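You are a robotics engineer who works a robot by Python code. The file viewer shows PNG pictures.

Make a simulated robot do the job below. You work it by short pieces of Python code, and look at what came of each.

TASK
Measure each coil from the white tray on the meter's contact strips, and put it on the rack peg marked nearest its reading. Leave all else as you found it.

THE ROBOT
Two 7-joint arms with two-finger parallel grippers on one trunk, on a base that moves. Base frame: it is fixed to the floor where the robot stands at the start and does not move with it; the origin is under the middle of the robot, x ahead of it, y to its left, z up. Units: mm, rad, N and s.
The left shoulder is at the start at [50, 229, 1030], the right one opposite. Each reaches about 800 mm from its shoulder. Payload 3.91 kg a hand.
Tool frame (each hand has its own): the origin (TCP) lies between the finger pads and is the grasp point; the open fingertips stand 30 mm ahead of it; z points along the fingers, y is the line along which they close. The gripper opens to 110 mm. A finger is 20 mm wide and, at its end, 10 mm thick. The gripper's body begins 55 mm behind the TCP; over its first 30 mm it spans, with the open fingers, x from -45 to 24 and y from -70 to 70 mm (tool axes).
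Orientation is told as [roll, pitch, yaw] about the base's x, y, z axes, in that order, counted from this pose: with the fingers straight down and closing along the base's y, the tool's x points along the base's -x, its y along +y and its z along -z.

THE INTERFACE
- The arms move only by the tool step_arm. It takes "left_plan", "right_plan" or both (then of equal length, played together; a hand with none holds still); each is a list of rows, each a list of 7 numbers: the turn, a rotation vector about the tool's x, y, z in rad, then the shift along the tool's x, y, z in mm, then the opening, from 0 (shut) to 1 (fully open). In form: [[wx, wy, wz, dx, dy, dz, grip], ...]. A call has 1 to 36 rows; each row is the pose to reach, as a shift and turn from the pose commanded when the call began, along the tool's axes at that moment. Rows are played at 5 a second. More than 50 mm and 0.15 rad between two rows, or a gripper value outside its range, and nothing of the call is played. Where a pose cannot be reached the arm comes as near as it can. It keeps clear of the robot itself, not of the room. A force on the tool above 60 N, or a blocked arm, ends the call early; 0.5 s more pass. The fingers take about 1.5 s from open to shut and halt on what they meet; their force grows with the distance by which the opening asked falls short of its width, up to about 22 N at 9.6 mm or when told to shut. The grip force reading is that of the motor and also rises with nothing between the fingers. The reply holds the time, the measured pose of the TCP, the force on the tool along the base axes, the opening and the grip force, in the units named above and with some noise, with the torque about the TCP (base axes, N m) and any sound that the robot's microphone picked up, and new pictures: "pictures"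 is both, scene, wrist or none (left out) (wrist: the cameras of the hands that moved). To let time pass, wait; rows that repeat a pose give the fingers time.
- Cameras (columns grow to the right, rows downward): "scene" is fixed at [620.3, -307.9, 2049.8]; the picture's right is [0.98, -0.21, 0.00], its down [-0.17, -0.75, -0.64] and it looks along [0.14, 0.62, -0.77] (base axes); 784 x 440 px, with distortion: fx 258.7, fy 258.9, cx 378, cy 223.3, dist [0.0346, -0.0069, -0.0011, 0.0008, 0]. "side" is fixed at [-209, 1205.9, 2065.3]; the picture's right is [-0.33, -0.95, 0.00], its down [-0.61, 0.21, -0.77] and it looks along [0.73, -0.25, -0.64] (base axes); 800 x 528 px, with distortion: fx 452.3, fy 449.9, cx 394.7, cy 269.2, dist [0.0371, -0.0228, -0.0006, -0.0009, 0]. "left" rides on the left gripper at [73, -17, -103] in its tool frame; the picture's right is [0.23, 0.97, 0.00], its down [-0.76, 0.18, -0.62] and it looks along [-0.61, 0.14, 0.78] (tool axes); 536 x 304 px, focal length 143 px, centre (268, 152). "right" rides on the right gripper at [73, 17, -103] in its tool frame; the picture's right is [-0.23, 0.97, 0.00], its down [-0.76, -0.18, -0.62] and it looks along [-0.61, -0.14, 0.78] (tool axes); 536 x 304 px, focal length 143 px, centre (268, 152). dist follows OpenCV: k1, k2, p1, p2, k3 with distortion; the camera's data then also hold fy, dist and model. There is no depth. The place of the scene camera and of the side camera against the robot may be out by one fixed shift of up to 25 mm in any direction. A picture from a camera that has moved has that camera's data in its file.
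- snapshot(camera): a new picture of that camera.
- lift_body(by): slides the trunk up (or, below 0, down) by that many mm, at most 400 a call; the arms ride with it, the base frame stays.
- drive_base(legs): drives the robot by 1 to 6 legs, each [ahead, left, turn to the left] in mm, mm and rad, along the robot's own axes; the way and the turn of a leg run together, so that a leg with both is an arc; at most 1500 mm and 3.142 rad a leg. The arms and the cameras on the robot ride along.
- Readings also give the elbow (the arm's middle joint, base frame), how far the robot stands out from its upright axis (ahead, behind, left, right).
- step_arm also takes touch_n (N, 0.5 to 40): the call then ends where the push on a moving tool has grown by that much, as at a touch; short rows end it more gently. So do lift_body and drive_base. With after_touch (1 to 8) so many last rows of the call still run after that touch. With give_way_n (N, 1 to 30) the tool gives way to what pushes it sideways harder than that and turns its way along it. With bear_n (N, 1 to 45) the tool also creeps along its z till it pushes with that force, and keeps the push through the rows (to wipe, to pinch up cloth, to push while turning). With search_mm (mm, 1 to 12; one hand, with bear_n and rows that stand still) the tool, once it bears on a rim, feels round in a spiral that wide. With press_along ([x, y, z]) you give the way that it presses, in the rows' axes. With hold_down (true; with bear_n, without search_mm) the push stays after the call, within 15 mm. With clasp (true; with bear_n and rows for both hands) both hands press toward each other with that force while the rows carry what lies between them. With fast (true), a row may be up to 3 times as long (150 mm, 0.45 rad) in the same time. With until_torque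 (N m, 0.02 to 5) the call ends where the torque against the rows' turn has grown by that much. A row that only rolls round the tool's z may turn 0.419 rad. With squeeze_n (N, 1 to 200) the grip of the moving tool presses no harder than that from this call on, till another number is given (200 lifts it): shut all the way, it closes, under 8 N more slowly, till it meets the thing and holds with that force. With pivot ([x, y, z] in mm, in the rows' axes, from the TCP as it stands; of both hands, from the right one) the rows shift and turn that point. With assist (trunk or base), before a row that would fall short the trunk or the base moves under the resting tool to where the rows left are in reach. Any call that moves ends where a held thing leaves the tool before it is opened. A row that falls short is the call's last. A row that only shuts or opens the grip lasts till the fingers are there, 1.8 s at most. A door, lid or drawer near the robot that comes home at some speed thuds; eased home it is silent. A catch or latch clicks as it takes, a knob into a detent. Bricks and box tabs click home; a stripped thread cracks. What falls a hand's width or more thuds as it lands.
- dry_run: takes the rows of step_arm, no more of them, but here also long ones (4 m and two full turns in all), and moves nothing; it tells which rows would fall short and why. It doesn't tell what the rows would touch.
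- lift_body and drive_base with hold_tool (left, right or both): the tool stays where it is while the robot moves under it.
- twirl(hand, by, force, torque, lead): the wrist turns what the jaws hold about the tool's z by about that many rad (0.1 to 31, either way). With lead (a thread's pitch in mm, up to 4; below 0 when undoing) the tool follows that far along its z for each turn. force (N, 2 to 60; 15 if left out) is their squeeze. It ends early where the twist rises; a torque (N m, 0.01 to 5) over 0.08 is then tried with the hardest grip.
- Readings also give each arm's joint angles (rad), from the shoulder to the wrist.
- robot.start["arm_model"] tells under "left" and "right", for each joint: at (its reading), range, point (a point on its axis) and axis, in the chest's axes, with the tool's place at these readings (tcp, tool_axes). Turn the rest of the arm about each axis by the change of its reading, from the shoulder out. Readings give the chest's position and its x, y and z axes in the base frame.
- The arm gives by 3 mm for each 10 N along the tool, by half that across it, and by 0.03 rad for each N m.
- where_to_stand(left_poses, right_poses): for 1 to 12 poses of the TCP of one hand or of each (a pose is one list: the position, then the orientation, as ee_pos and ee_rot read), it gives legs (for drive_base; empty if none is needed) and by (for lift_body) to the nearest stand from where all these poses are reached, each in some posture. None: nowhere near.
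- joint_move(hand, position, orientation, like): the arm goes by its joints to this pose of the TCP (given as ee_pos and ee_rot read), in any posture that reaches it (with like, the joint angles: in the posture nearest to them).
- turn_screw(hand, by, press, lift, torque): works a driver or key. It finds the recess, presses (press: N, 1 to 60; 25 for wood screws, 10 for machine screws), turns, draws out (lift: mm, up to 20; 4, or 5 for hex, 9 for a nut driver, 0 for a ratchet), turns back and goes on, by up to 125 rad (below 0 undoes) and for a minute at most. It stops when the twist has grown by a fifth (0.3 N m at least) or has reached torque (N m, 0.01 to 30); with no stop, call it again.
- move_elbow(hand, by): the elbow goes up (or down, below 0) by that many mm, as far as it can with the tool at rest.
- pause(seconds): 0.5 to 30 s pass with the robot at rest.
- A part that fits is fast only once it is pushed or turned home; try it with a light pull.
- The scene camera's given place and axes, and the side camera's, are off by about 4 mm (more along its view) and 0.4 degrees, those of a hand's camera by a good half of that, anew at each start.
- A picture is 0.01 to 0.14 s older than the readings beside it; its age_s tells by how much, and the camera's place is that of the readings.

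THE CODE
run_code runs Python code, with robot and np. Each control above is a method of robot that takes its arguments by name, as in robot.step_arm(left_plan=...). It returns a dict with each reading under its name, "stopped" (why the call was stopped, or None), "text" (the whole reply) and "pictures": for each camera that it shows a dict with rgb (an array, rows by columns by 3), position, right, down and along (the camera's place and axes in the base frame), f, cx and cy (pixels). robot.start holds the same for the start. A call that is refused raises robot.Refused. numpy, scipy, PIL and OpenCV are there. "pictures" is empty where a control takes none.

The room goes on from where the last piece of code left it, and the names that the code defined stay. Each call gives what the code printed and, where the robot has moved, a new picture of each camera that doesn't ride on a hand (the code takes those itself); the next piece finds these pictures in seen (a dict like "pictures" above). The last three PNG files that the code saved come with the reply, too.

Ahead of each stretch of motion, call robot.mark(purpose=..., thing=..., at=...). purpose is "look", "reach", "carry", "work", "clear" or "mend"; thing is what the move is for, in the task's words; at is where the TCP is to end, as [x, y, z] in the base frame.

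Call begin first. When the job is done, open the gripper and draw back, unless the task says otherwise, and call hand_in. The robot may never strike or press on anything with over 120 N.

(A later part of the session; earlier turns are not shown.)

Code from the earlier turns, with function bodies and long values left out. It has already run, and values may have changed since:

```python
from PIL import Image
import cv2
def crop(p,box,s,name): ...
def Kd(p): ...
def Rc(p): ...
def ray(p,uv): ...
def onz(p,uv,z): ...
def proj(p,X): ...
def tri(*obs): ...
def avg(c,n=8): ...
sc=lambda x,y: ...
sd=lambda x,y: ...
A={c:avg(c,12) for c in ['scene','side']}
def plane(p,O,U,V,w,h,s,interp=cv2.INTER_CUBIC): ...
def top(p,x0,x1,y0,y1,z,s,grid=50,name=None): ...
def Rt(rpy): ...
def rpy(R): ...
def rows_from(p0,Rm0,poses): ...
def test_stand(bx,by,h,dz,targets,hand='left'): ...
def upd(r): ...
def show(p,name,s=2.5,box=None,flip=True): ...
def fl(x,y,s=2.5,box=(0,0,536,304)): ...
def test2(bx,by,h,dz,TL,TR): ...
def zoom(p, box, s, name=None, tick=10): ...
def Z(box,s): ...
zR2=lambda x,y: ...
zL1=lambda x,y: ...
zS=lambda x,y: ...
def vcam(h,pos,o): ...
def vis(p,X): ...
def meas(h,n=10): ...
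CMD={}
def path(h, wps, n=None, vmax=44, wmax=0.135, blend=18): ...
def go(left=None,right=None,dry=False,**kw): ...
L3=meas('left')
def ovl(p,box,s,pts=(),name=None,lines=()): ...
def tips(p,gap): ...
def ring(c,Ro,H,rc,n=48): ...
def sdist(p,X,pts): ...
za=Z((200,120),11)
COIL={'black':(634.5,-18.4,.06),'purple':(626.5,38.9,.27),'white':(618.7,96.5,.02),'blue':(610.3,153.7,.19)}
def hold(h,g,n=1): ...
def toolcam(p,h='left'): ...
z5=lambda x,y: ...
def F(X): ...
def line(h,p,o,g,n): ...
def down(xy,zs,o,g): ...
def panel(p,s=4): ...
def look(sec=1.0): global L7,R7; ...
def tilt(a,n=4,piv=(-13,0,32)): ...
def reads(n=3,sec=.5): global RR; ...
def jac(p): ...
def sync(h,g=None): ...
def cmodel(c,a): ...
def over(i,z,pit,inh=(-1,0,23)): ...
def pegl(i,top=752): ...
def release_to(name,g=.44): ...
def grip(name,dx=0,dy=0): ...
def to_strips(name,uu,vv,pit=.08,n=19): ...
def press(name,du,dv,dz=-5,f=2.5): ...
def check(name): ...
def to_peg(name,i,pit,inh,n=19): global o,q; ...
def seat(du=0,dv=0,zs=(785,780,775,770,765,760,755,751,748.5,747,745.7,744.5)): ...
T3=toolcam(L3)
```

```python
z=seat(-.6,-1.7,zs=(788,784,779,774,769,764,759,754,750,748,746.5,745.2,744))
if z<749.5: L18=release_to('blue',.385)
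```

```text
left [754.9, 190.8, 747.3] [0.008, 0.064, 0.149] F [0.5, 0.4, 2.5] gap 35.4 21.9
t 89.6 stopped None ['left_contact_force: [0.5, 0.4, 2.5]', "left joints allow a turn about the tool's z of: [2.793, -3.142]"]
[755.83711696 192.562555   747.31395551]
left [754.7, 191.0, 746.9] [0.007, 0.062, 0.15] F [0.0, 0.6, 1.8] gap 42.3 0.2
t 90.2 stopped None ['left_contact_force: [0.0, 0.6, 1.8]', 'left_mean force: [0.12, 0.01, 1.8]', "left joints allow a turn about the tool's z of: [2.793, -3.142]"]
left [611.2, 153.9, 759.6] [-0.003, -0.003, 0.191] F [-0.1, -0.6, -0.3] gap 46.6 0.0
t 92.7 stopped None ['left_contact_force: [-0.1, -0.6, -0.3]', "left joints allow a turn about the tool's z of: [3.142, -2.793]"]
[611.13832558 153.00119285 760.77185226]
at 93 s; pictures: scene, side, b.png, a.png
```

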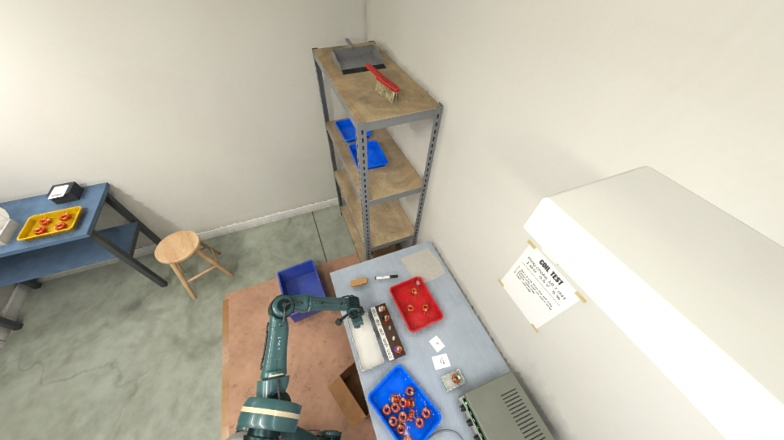

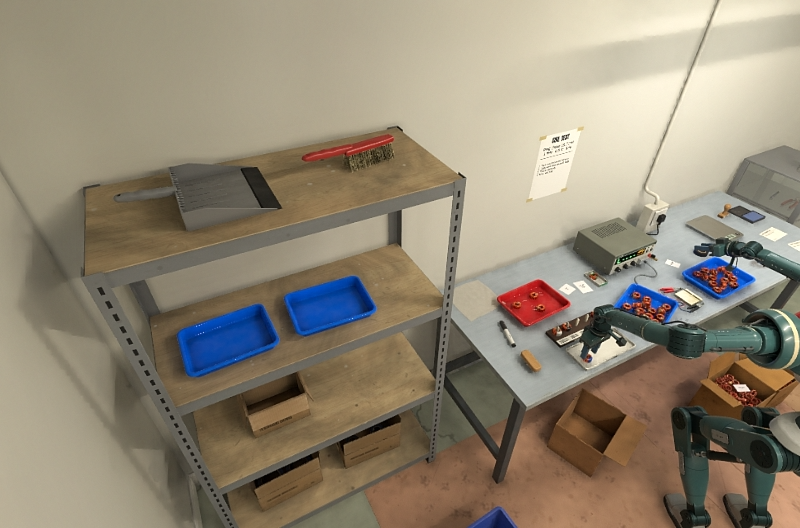

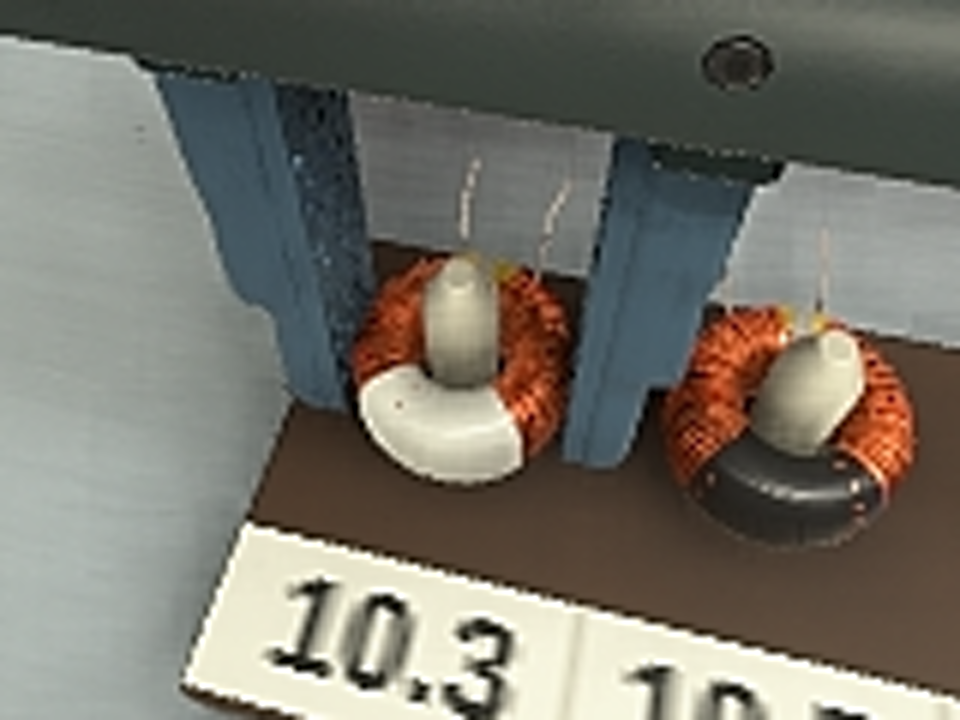

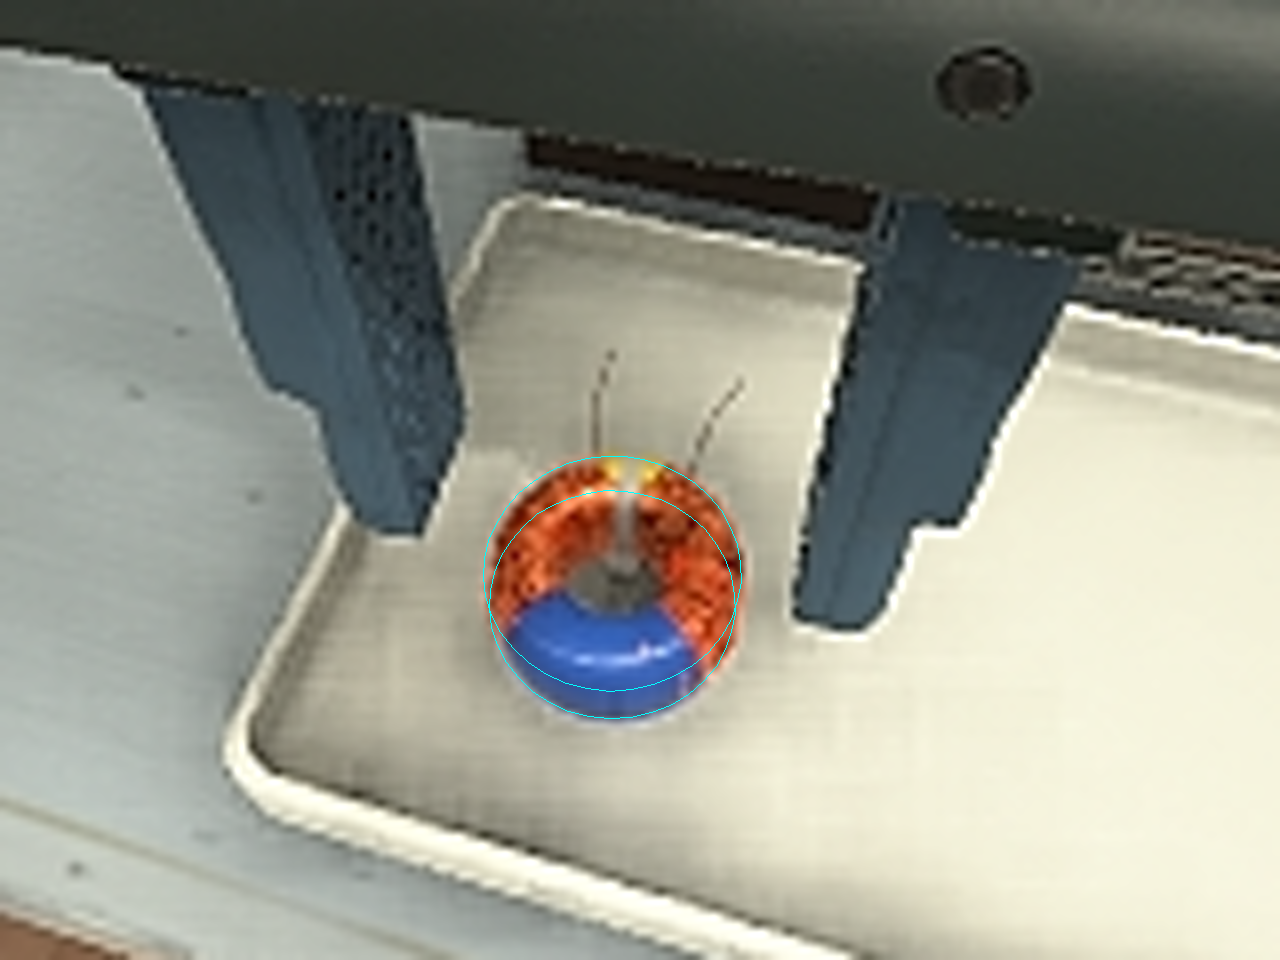

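```python
def grip(name,dx=0,dy=0,z=737.3):
    sync('left');x,y,w=COIL[name]
    r=go(path('left',[((x+dx,y+dy,z),(0,0,w),.44)],n=4),touch_n=5)
    if not r['stopped']: go(hold('left',0.0))
    p=meas('left',6);print(p['tcp'])
    ovl(toolcam(p),(235,125,305,200),12,[(-1,0,23),(-45,0,32),(-45,10,32),(-45,-10,32),(-50,0,32),(-50,10,32),(-50,-10,32)],'a.png')
    return p
L19=grip('blue',0,-.4)
```

```text
left [609.6, 154.1, 736.7] [-0.003, -0.003, 0.191] F [0.0, 0.6, -0.3] gap 46.6 0.0
t 94.2 stopped None ['left_contact_force: [0.0, 0.6, -0.3]', "left joints allow a turn about the tool's z of: [3.142, -2.793]"]
left [609.5, 154.2, 737.1] [-0.003, -0.003, 0.191] F [-0.7, 0.6, 0.7] gap 35.4 22.0
t 95.1 stopped None ['left_contact_force: [-0.7, 0.6, 0.7]', 'left_mean force: [-0.2, -0.02, -0.17]', "left joints allow a turn about the tool's z of: [3.142, -2.793]"]
[609.46261275 153.44254075 736.96240321]
at 95 s; pictures: scene, side, a.png
```

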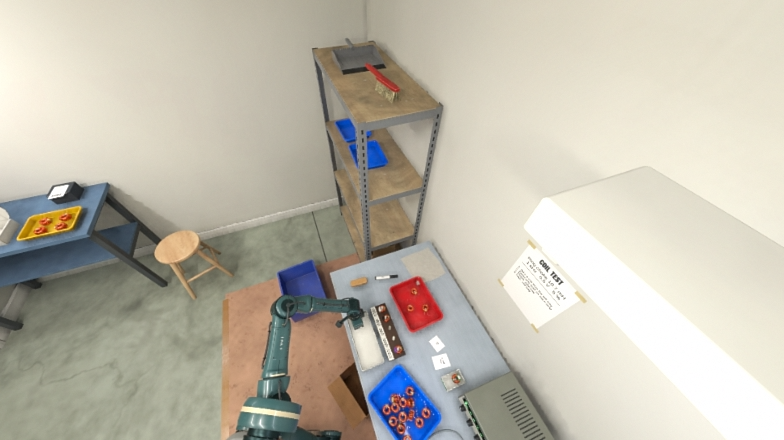

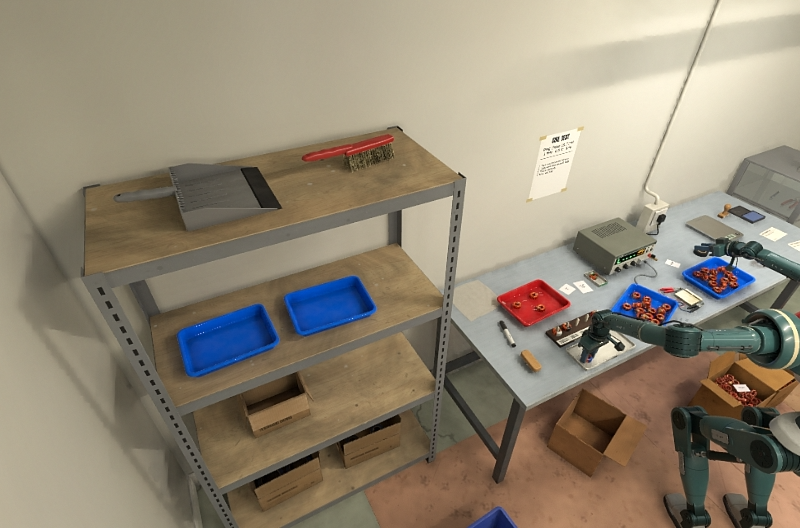

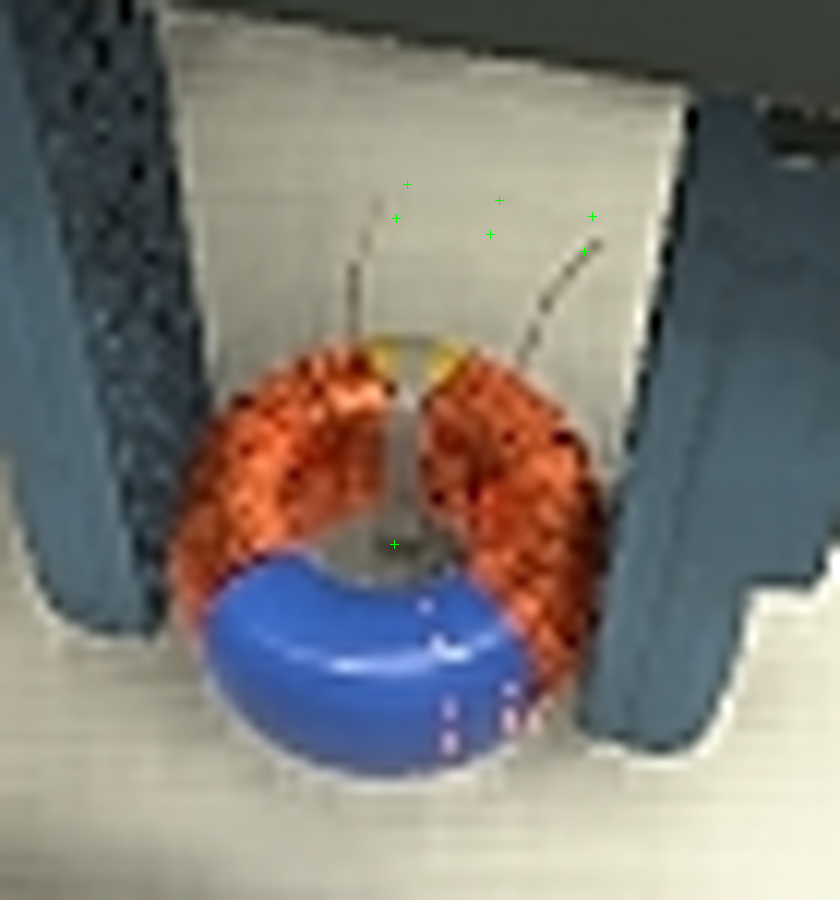

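```python
L20=to_strips('blue',-2.8,41.8,n=22)
```

```text
every row is in reach
left [749.4, -461.1, 753.1] [-0.003, 0.081, -1.437] F [-0.5, -0.7, -0.5] gap 35.4 22.1
t 99.9 stopped None ['left_contact_force: [-0.5, -0.7, -0.5]', "left joints allow a turn about the tool's z of: [2.618, -3.491]"]
[ -4.4  42.7 754.2] [ -4.4  42.7 753.1]
at 100 s; pictures: scene, side, a.png
```

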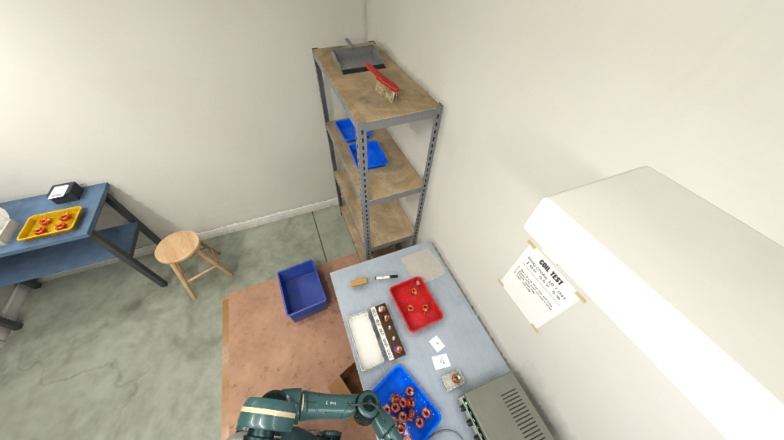

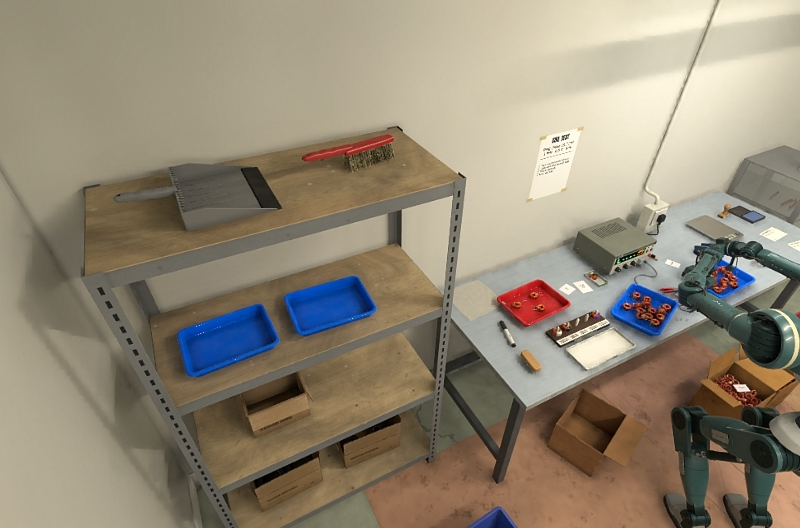

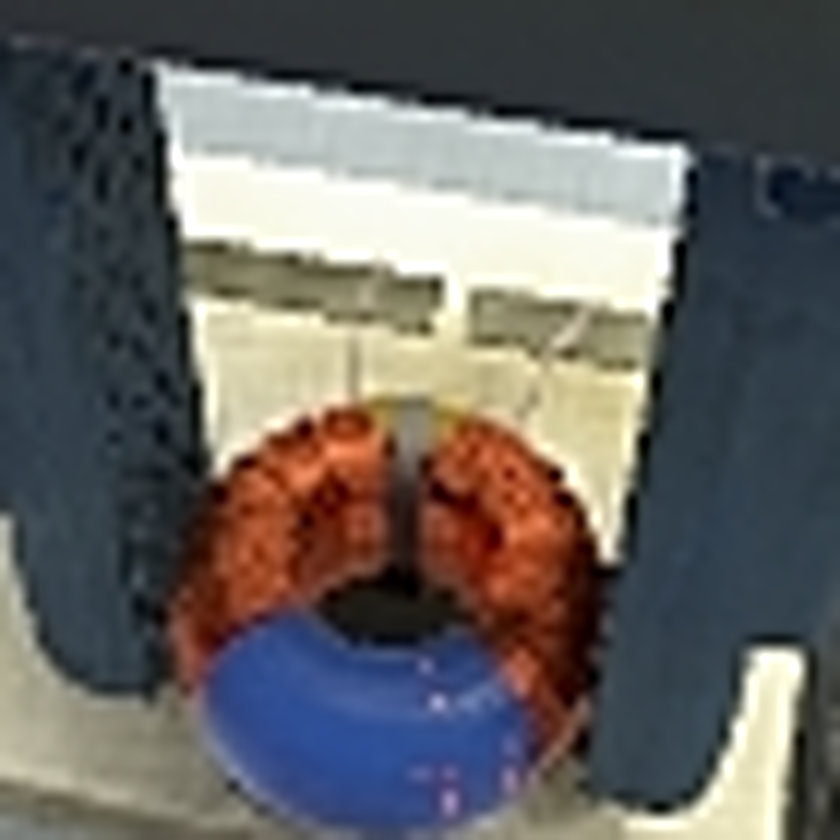

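```python
press('blue',1.2,-1.2,dz=-3,f=2.2)
```

```text
left [750.2, -462.8, 752.2] [-0.003, 0.079, -1.437] F [-0.3, -0.2, -0.5] gap 35.4 21.9
t 100.5 stopped None ['left_contact_force: [-0.3, -0.2, -0.5]', "left joints allow a turn about the tool's z of: [2.618, -3.491]"]
left [750.1, -462.8, 751.7] [-0.003, 0.077, -1.437] F [-0.4, 0.3, 1.3] gap 35.4 22.4
t 101.8 stopped None ['left_contact_force: [-0.4, 0.3, 1.3]', 'left_mean force: [-0.07, 0.57, 1.73]', 'left_still pressing with: 2.2', "left joints allow a turn about the tool's z of: [2.618, -3.491]"]
[-0.18, 0.53, 1.43] [-0.05, 0.0, 0.02] [ -3.9  40.9 751.7]
at 104 s; pictures: scene, side, b.png, a.png, c.png
```

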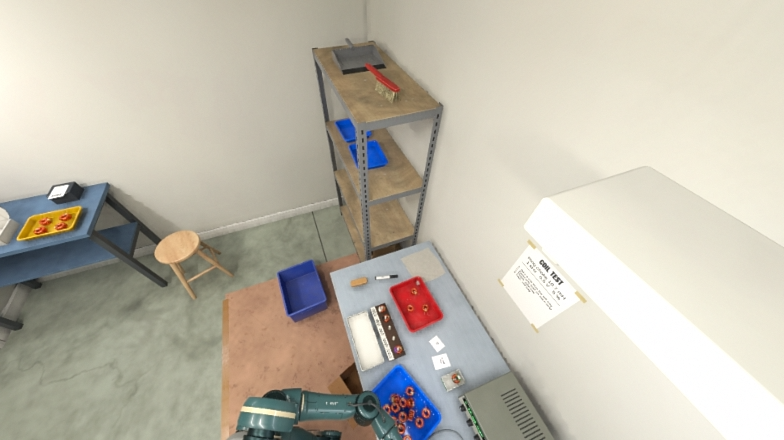

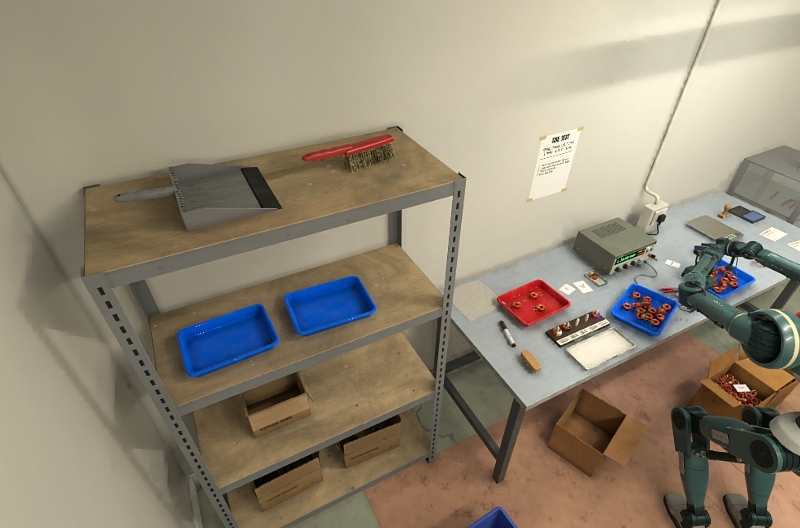

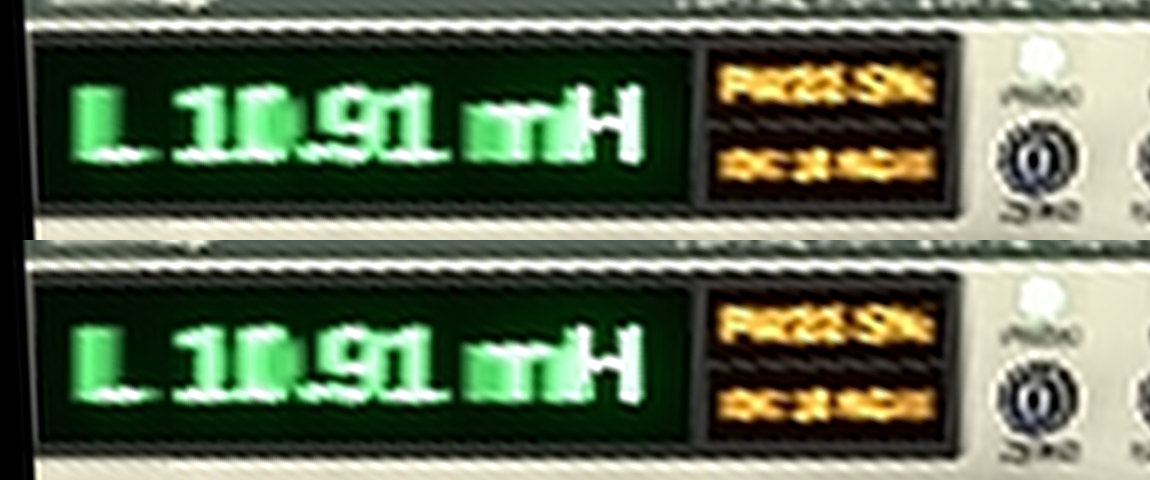

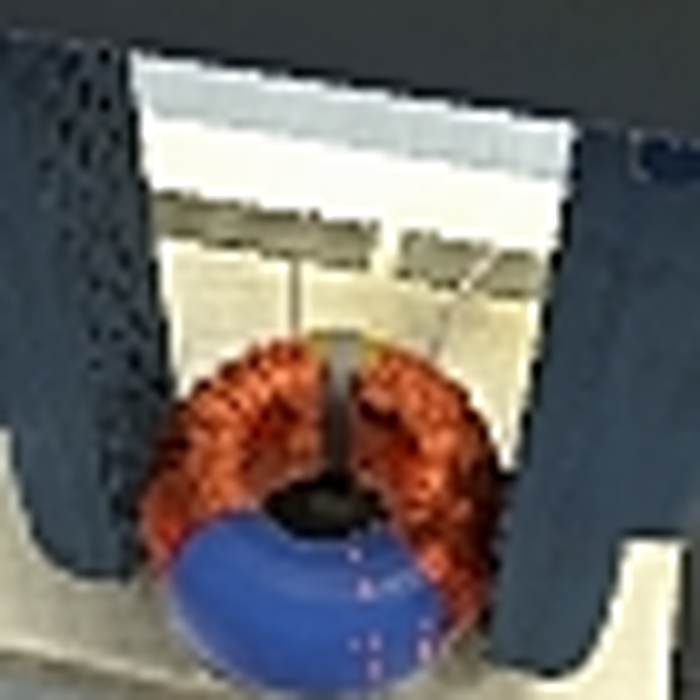

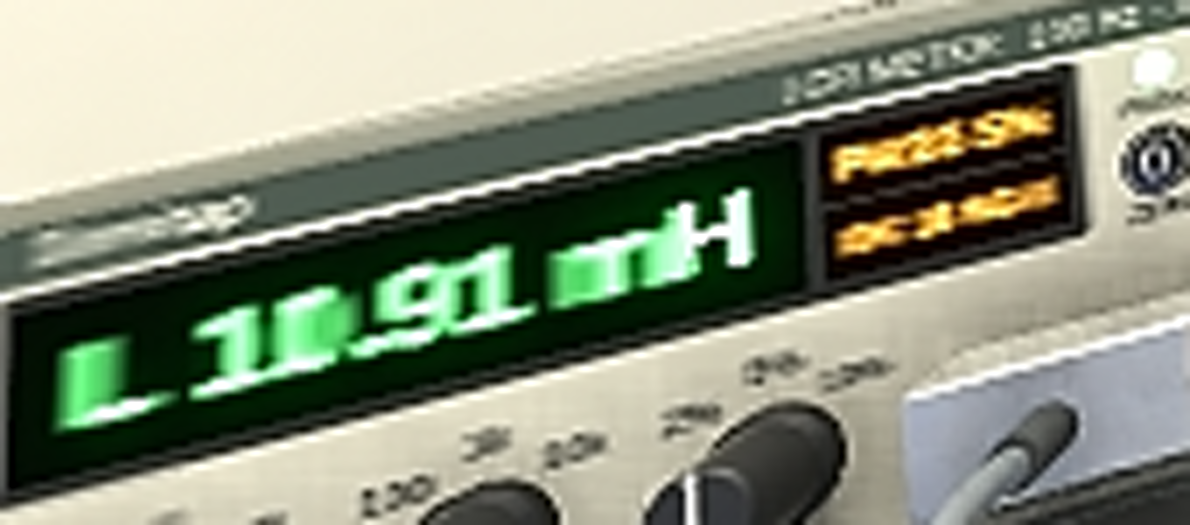

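```python
L21=to_peg('blue',4,.015,(-.8,0,23.5),n=18)
```

```text
every row is in reach
left [774.6, 37.1, 790.5] [0.006, 0.014, 0.143] F [-0.1, -0.7, -0.6] gap 35.4 21.7
t 107.8 stopped None ['left_contact_force: [-0.1, -0.7, -0.6]', "left joints allow a turn about the tool's z of: [3.316, -2.618]"]
[775.60372271  38.52139873 790.43044505] [776.05416184  38.66462315 766.92158308] [776.35392214  37.215617     0.        ]
at 108 s; pictures: scene, side, a.png
```

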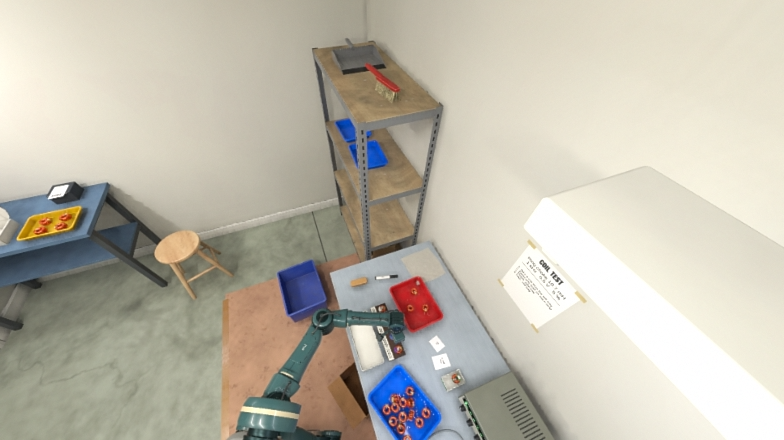

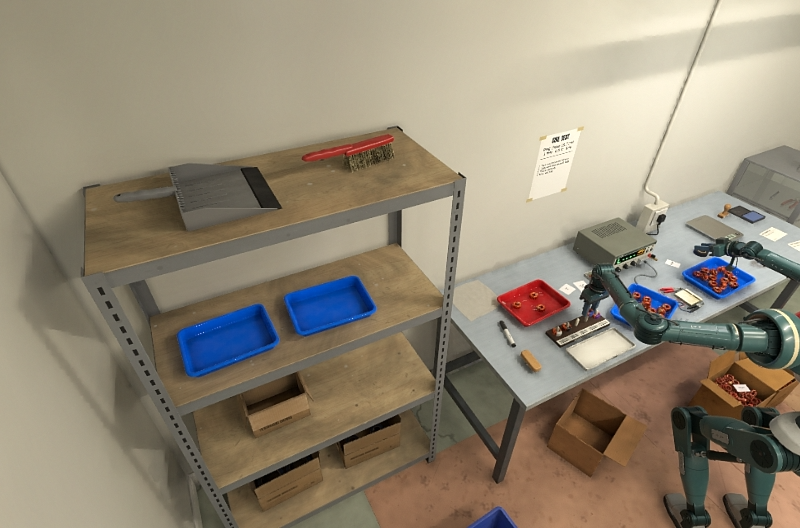

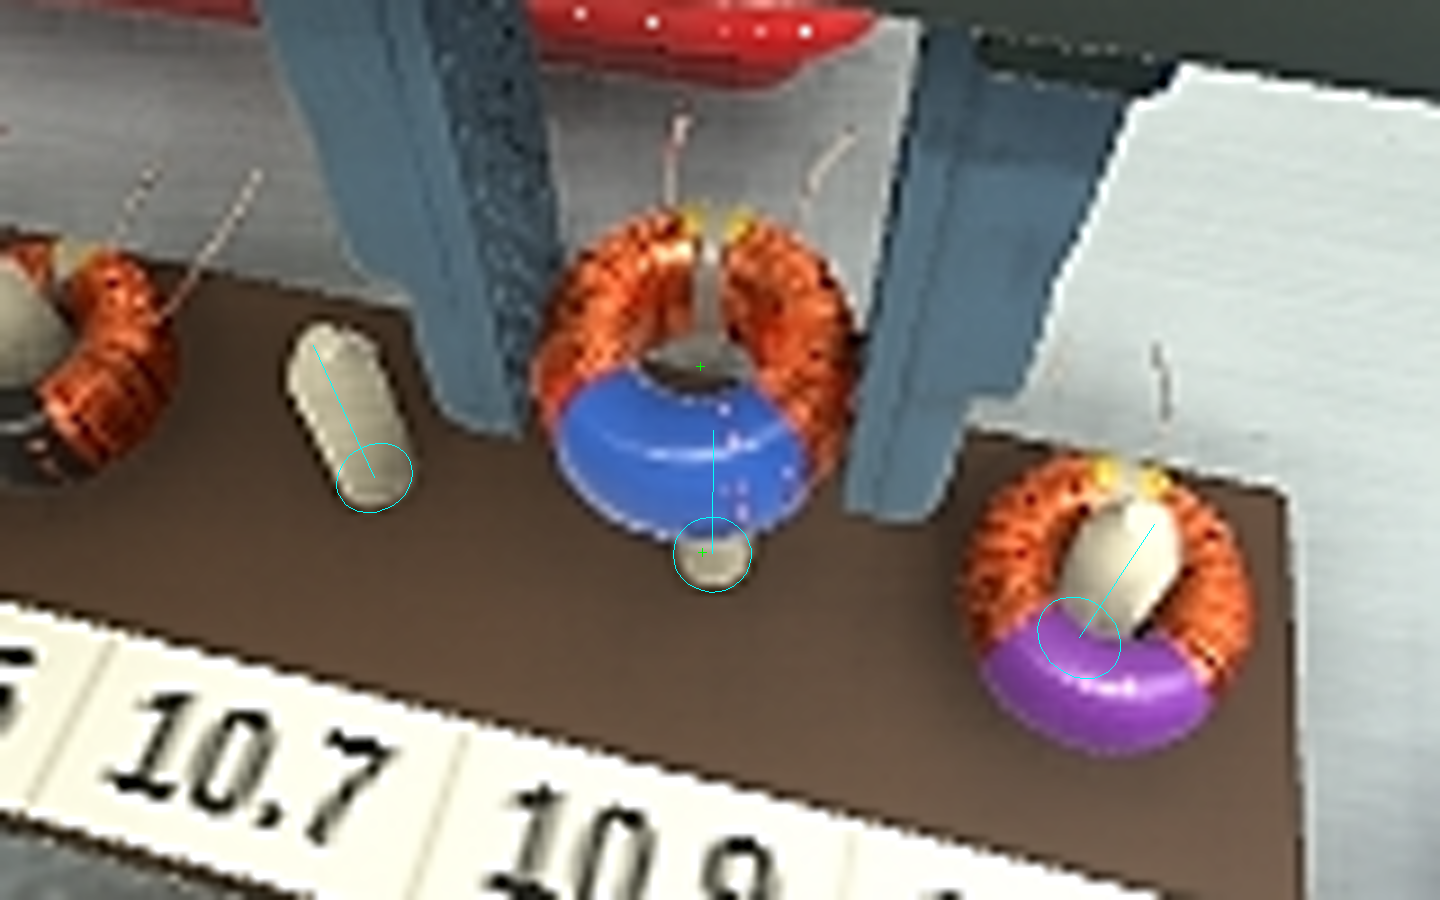

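```python
z=seat(.2,-1.0,zs=(787,782,777,772,767,762,757,753,750.5,749,747.7,746.5,745.5))
if z<751:
    sync('left');c=CMD['left'][0];o=rpy(CMD['left'][1])
    robot.mark(purpose='clear',thing='coils on the rack pegs',at=[655,65,865])
    go(hold('left',.385))
    pl=path('left',[((c[0],c[1],820),o,.385),((655,65,865),(0,0,.1),1)],n=11,blend=12)
    pr=path('right',[((640,-650,870),(0,-.4,-.15),1)],n=11)
    d=go(pl,pr,dry=True);print(d)
    if d.startswith('every'):
        go(pl,pr)
        L22=meas('left',6);zoom(L22,(160,100,400,230),6,'a.png')
```

```text
left [774.0, 35.5, 749.6] [0.005, 0.012, 0.146] F [-1.0, 0.8, 0.6] gap 35.4 22.1
t 111.1 stopped stopped in row 13 (left hand): the force on the tool changed by as much as was asked; the commanded pose now lies on the row's line, as far along as the tool got ['left_contact_force: [-1.0, 0.8, 0.6]', "left joints allow a turn about the tool's z of: [3.316, -2.618]", "stopped in row 13 (left hand): the force on the tool changed by as much as was asked; the commanded pose now lies on the row's line, as far along as the tool got"]
[775.81624812  35.79132603 748.72293811]
left [774.1, 35.4, 749.6] [0.005, 0.012, 0.146] F [0.5, -0.8, -0.4] gap 42.5 0.1
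t 111.7 stopped None ['left_contact_force: [0.5, -0.8, -0.4]', 'left_mean force: [-0.19, -0.04, 0.06]', "left joints allow a turn about the tool's z of: [3.316, -2.618]"]
every row is in reach
left [653.4, 65.6, 864.6] [0.001, 0.001, 0.107] F [-0.2, -0.3, 0.1] gap 108.1 0.0
right [640.5, -648.8, 869.7] [0.001, -0.405, -0.158] F [0.3, 0.1, 0.4] gap 108.5 0.1
t 114.3 stopped None ['left_contact_force: [-0.2, -0.3, 0.1]', "left joints allow a turn about the tool's z of: [3.316, -2.618]", "right joints allow a turn about the tool's z of: [5.585, -0.873]"]
at 114 s; pictures: scene, side, b.png, a.png
```

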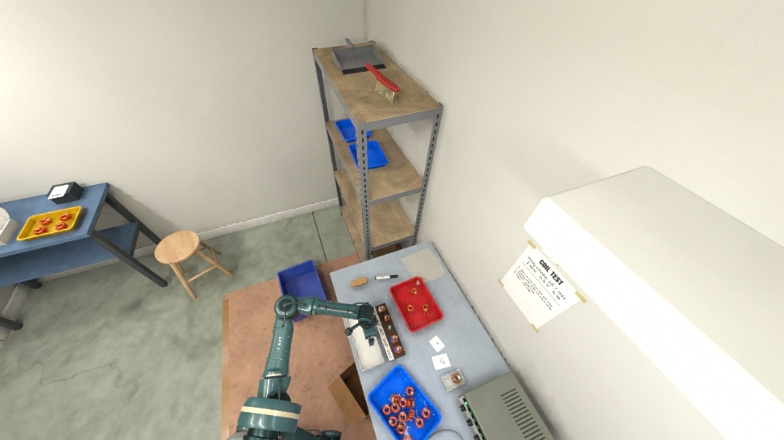

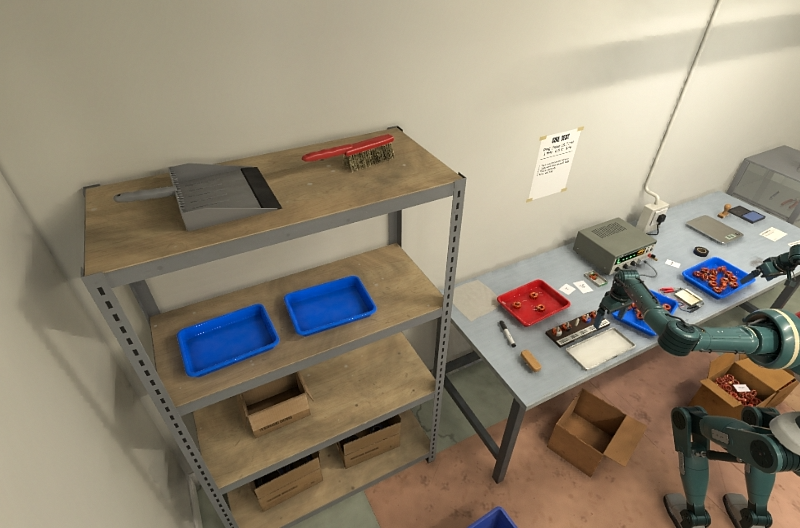

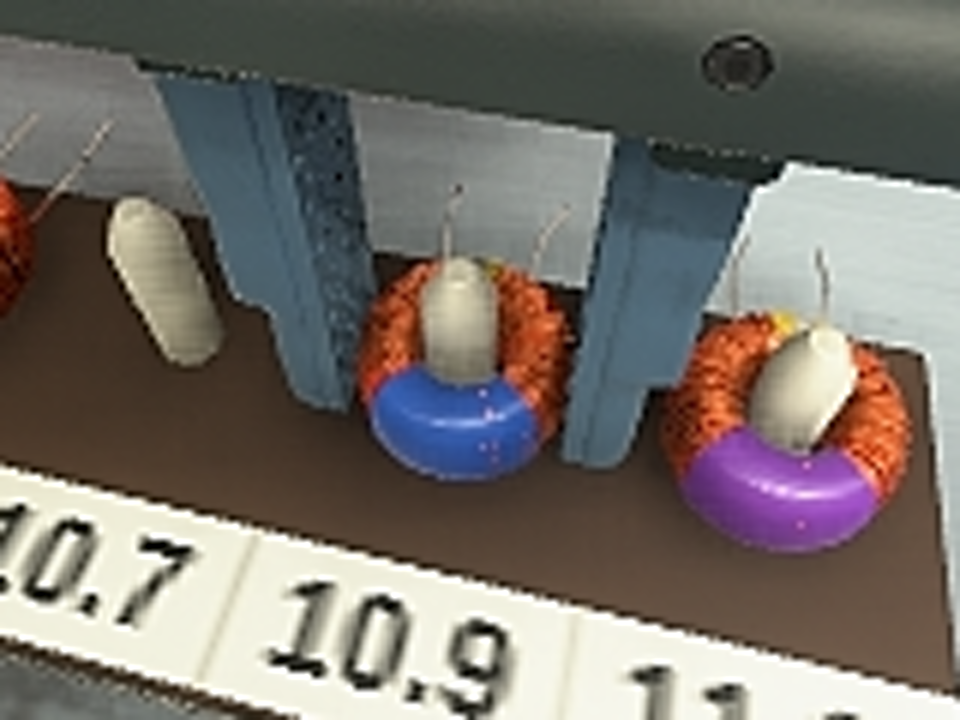

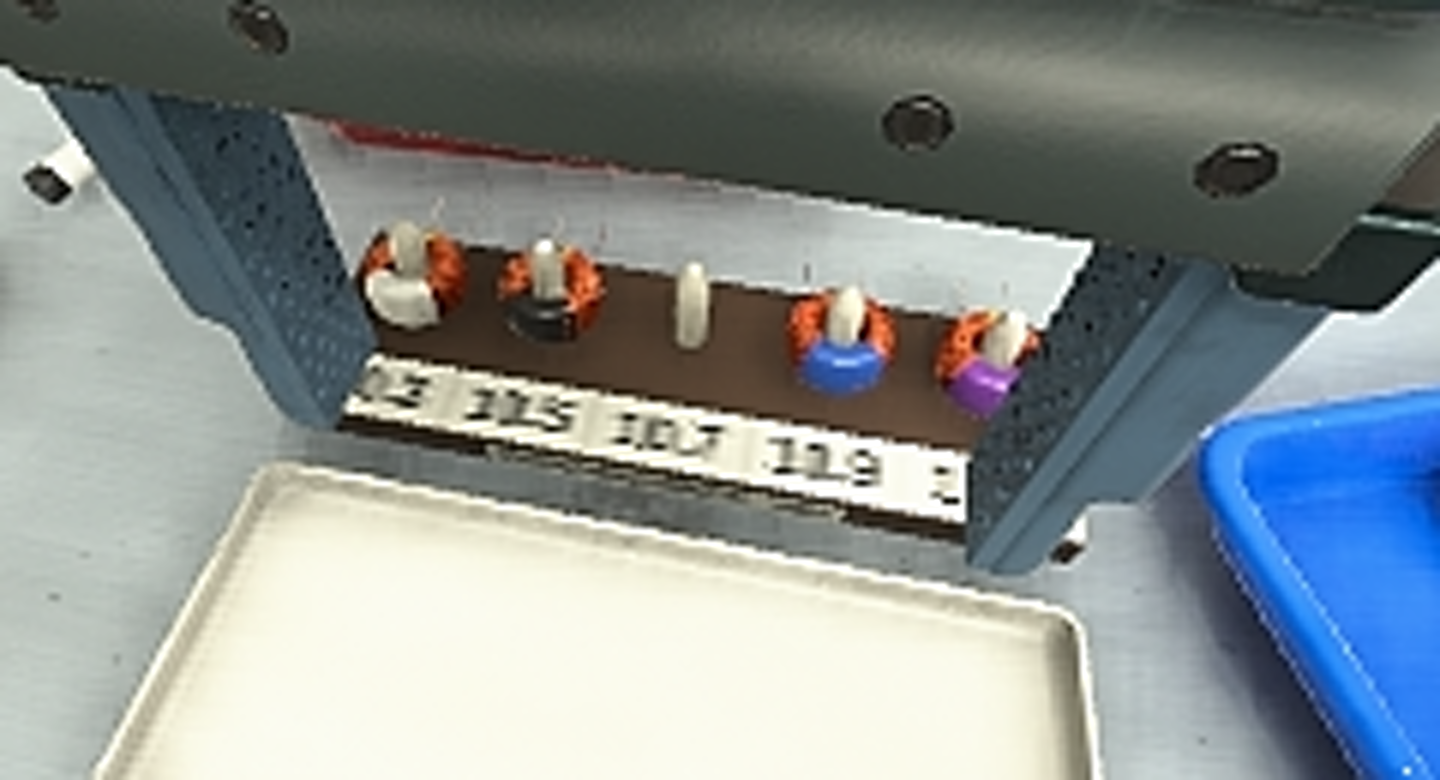

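```python
E={c:avg(c,4) for c in['scene','side']}
Image.fromarray(cv2.resize(np.hstack([A['side']['rgb'][190:500,480:800],E['side']['rgb'][190:500,480:800]]),None,fx=2.4,fy=2.4,interpolation=cv2.INTER_CUBIC)).save('a.png')
Image.fromarray(cv2.resize(np.hstack([A['scene']['rgb'][235:440,270:520],E['scene']['rgb'][235:440,270:520]]),None,fx=3,fy=3,interpolation=cv2.INTER_CUBIC)).save('b.png')
```

```text
at 114 s; pictures: a.png, b.png
```

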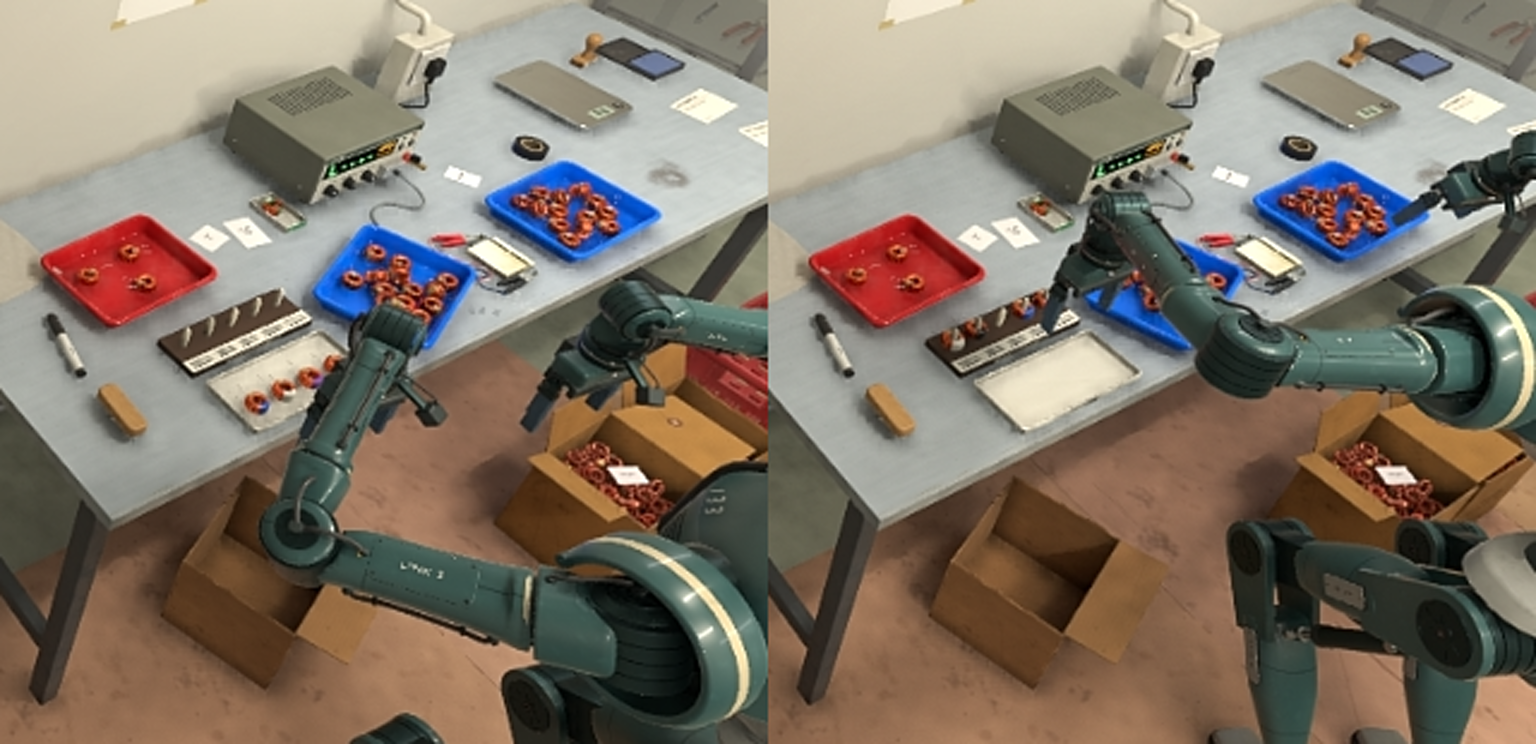

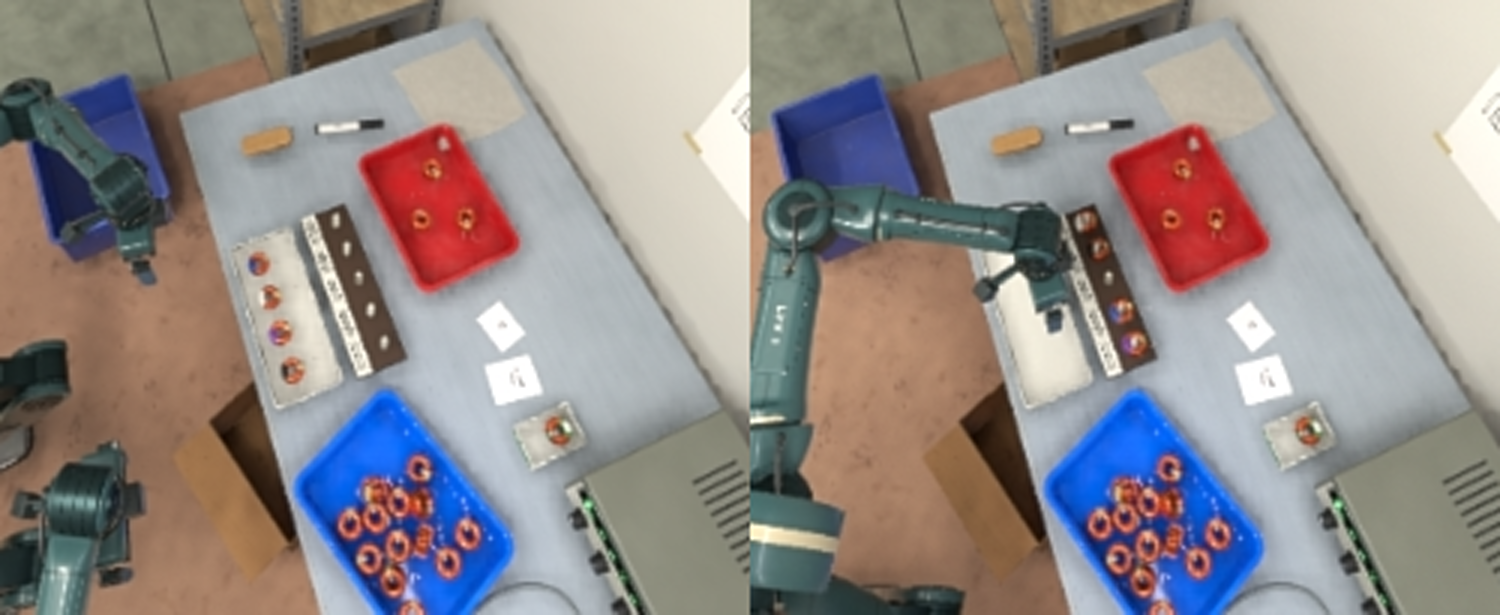

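Request:
hand_in()

```text
Handed in.
```

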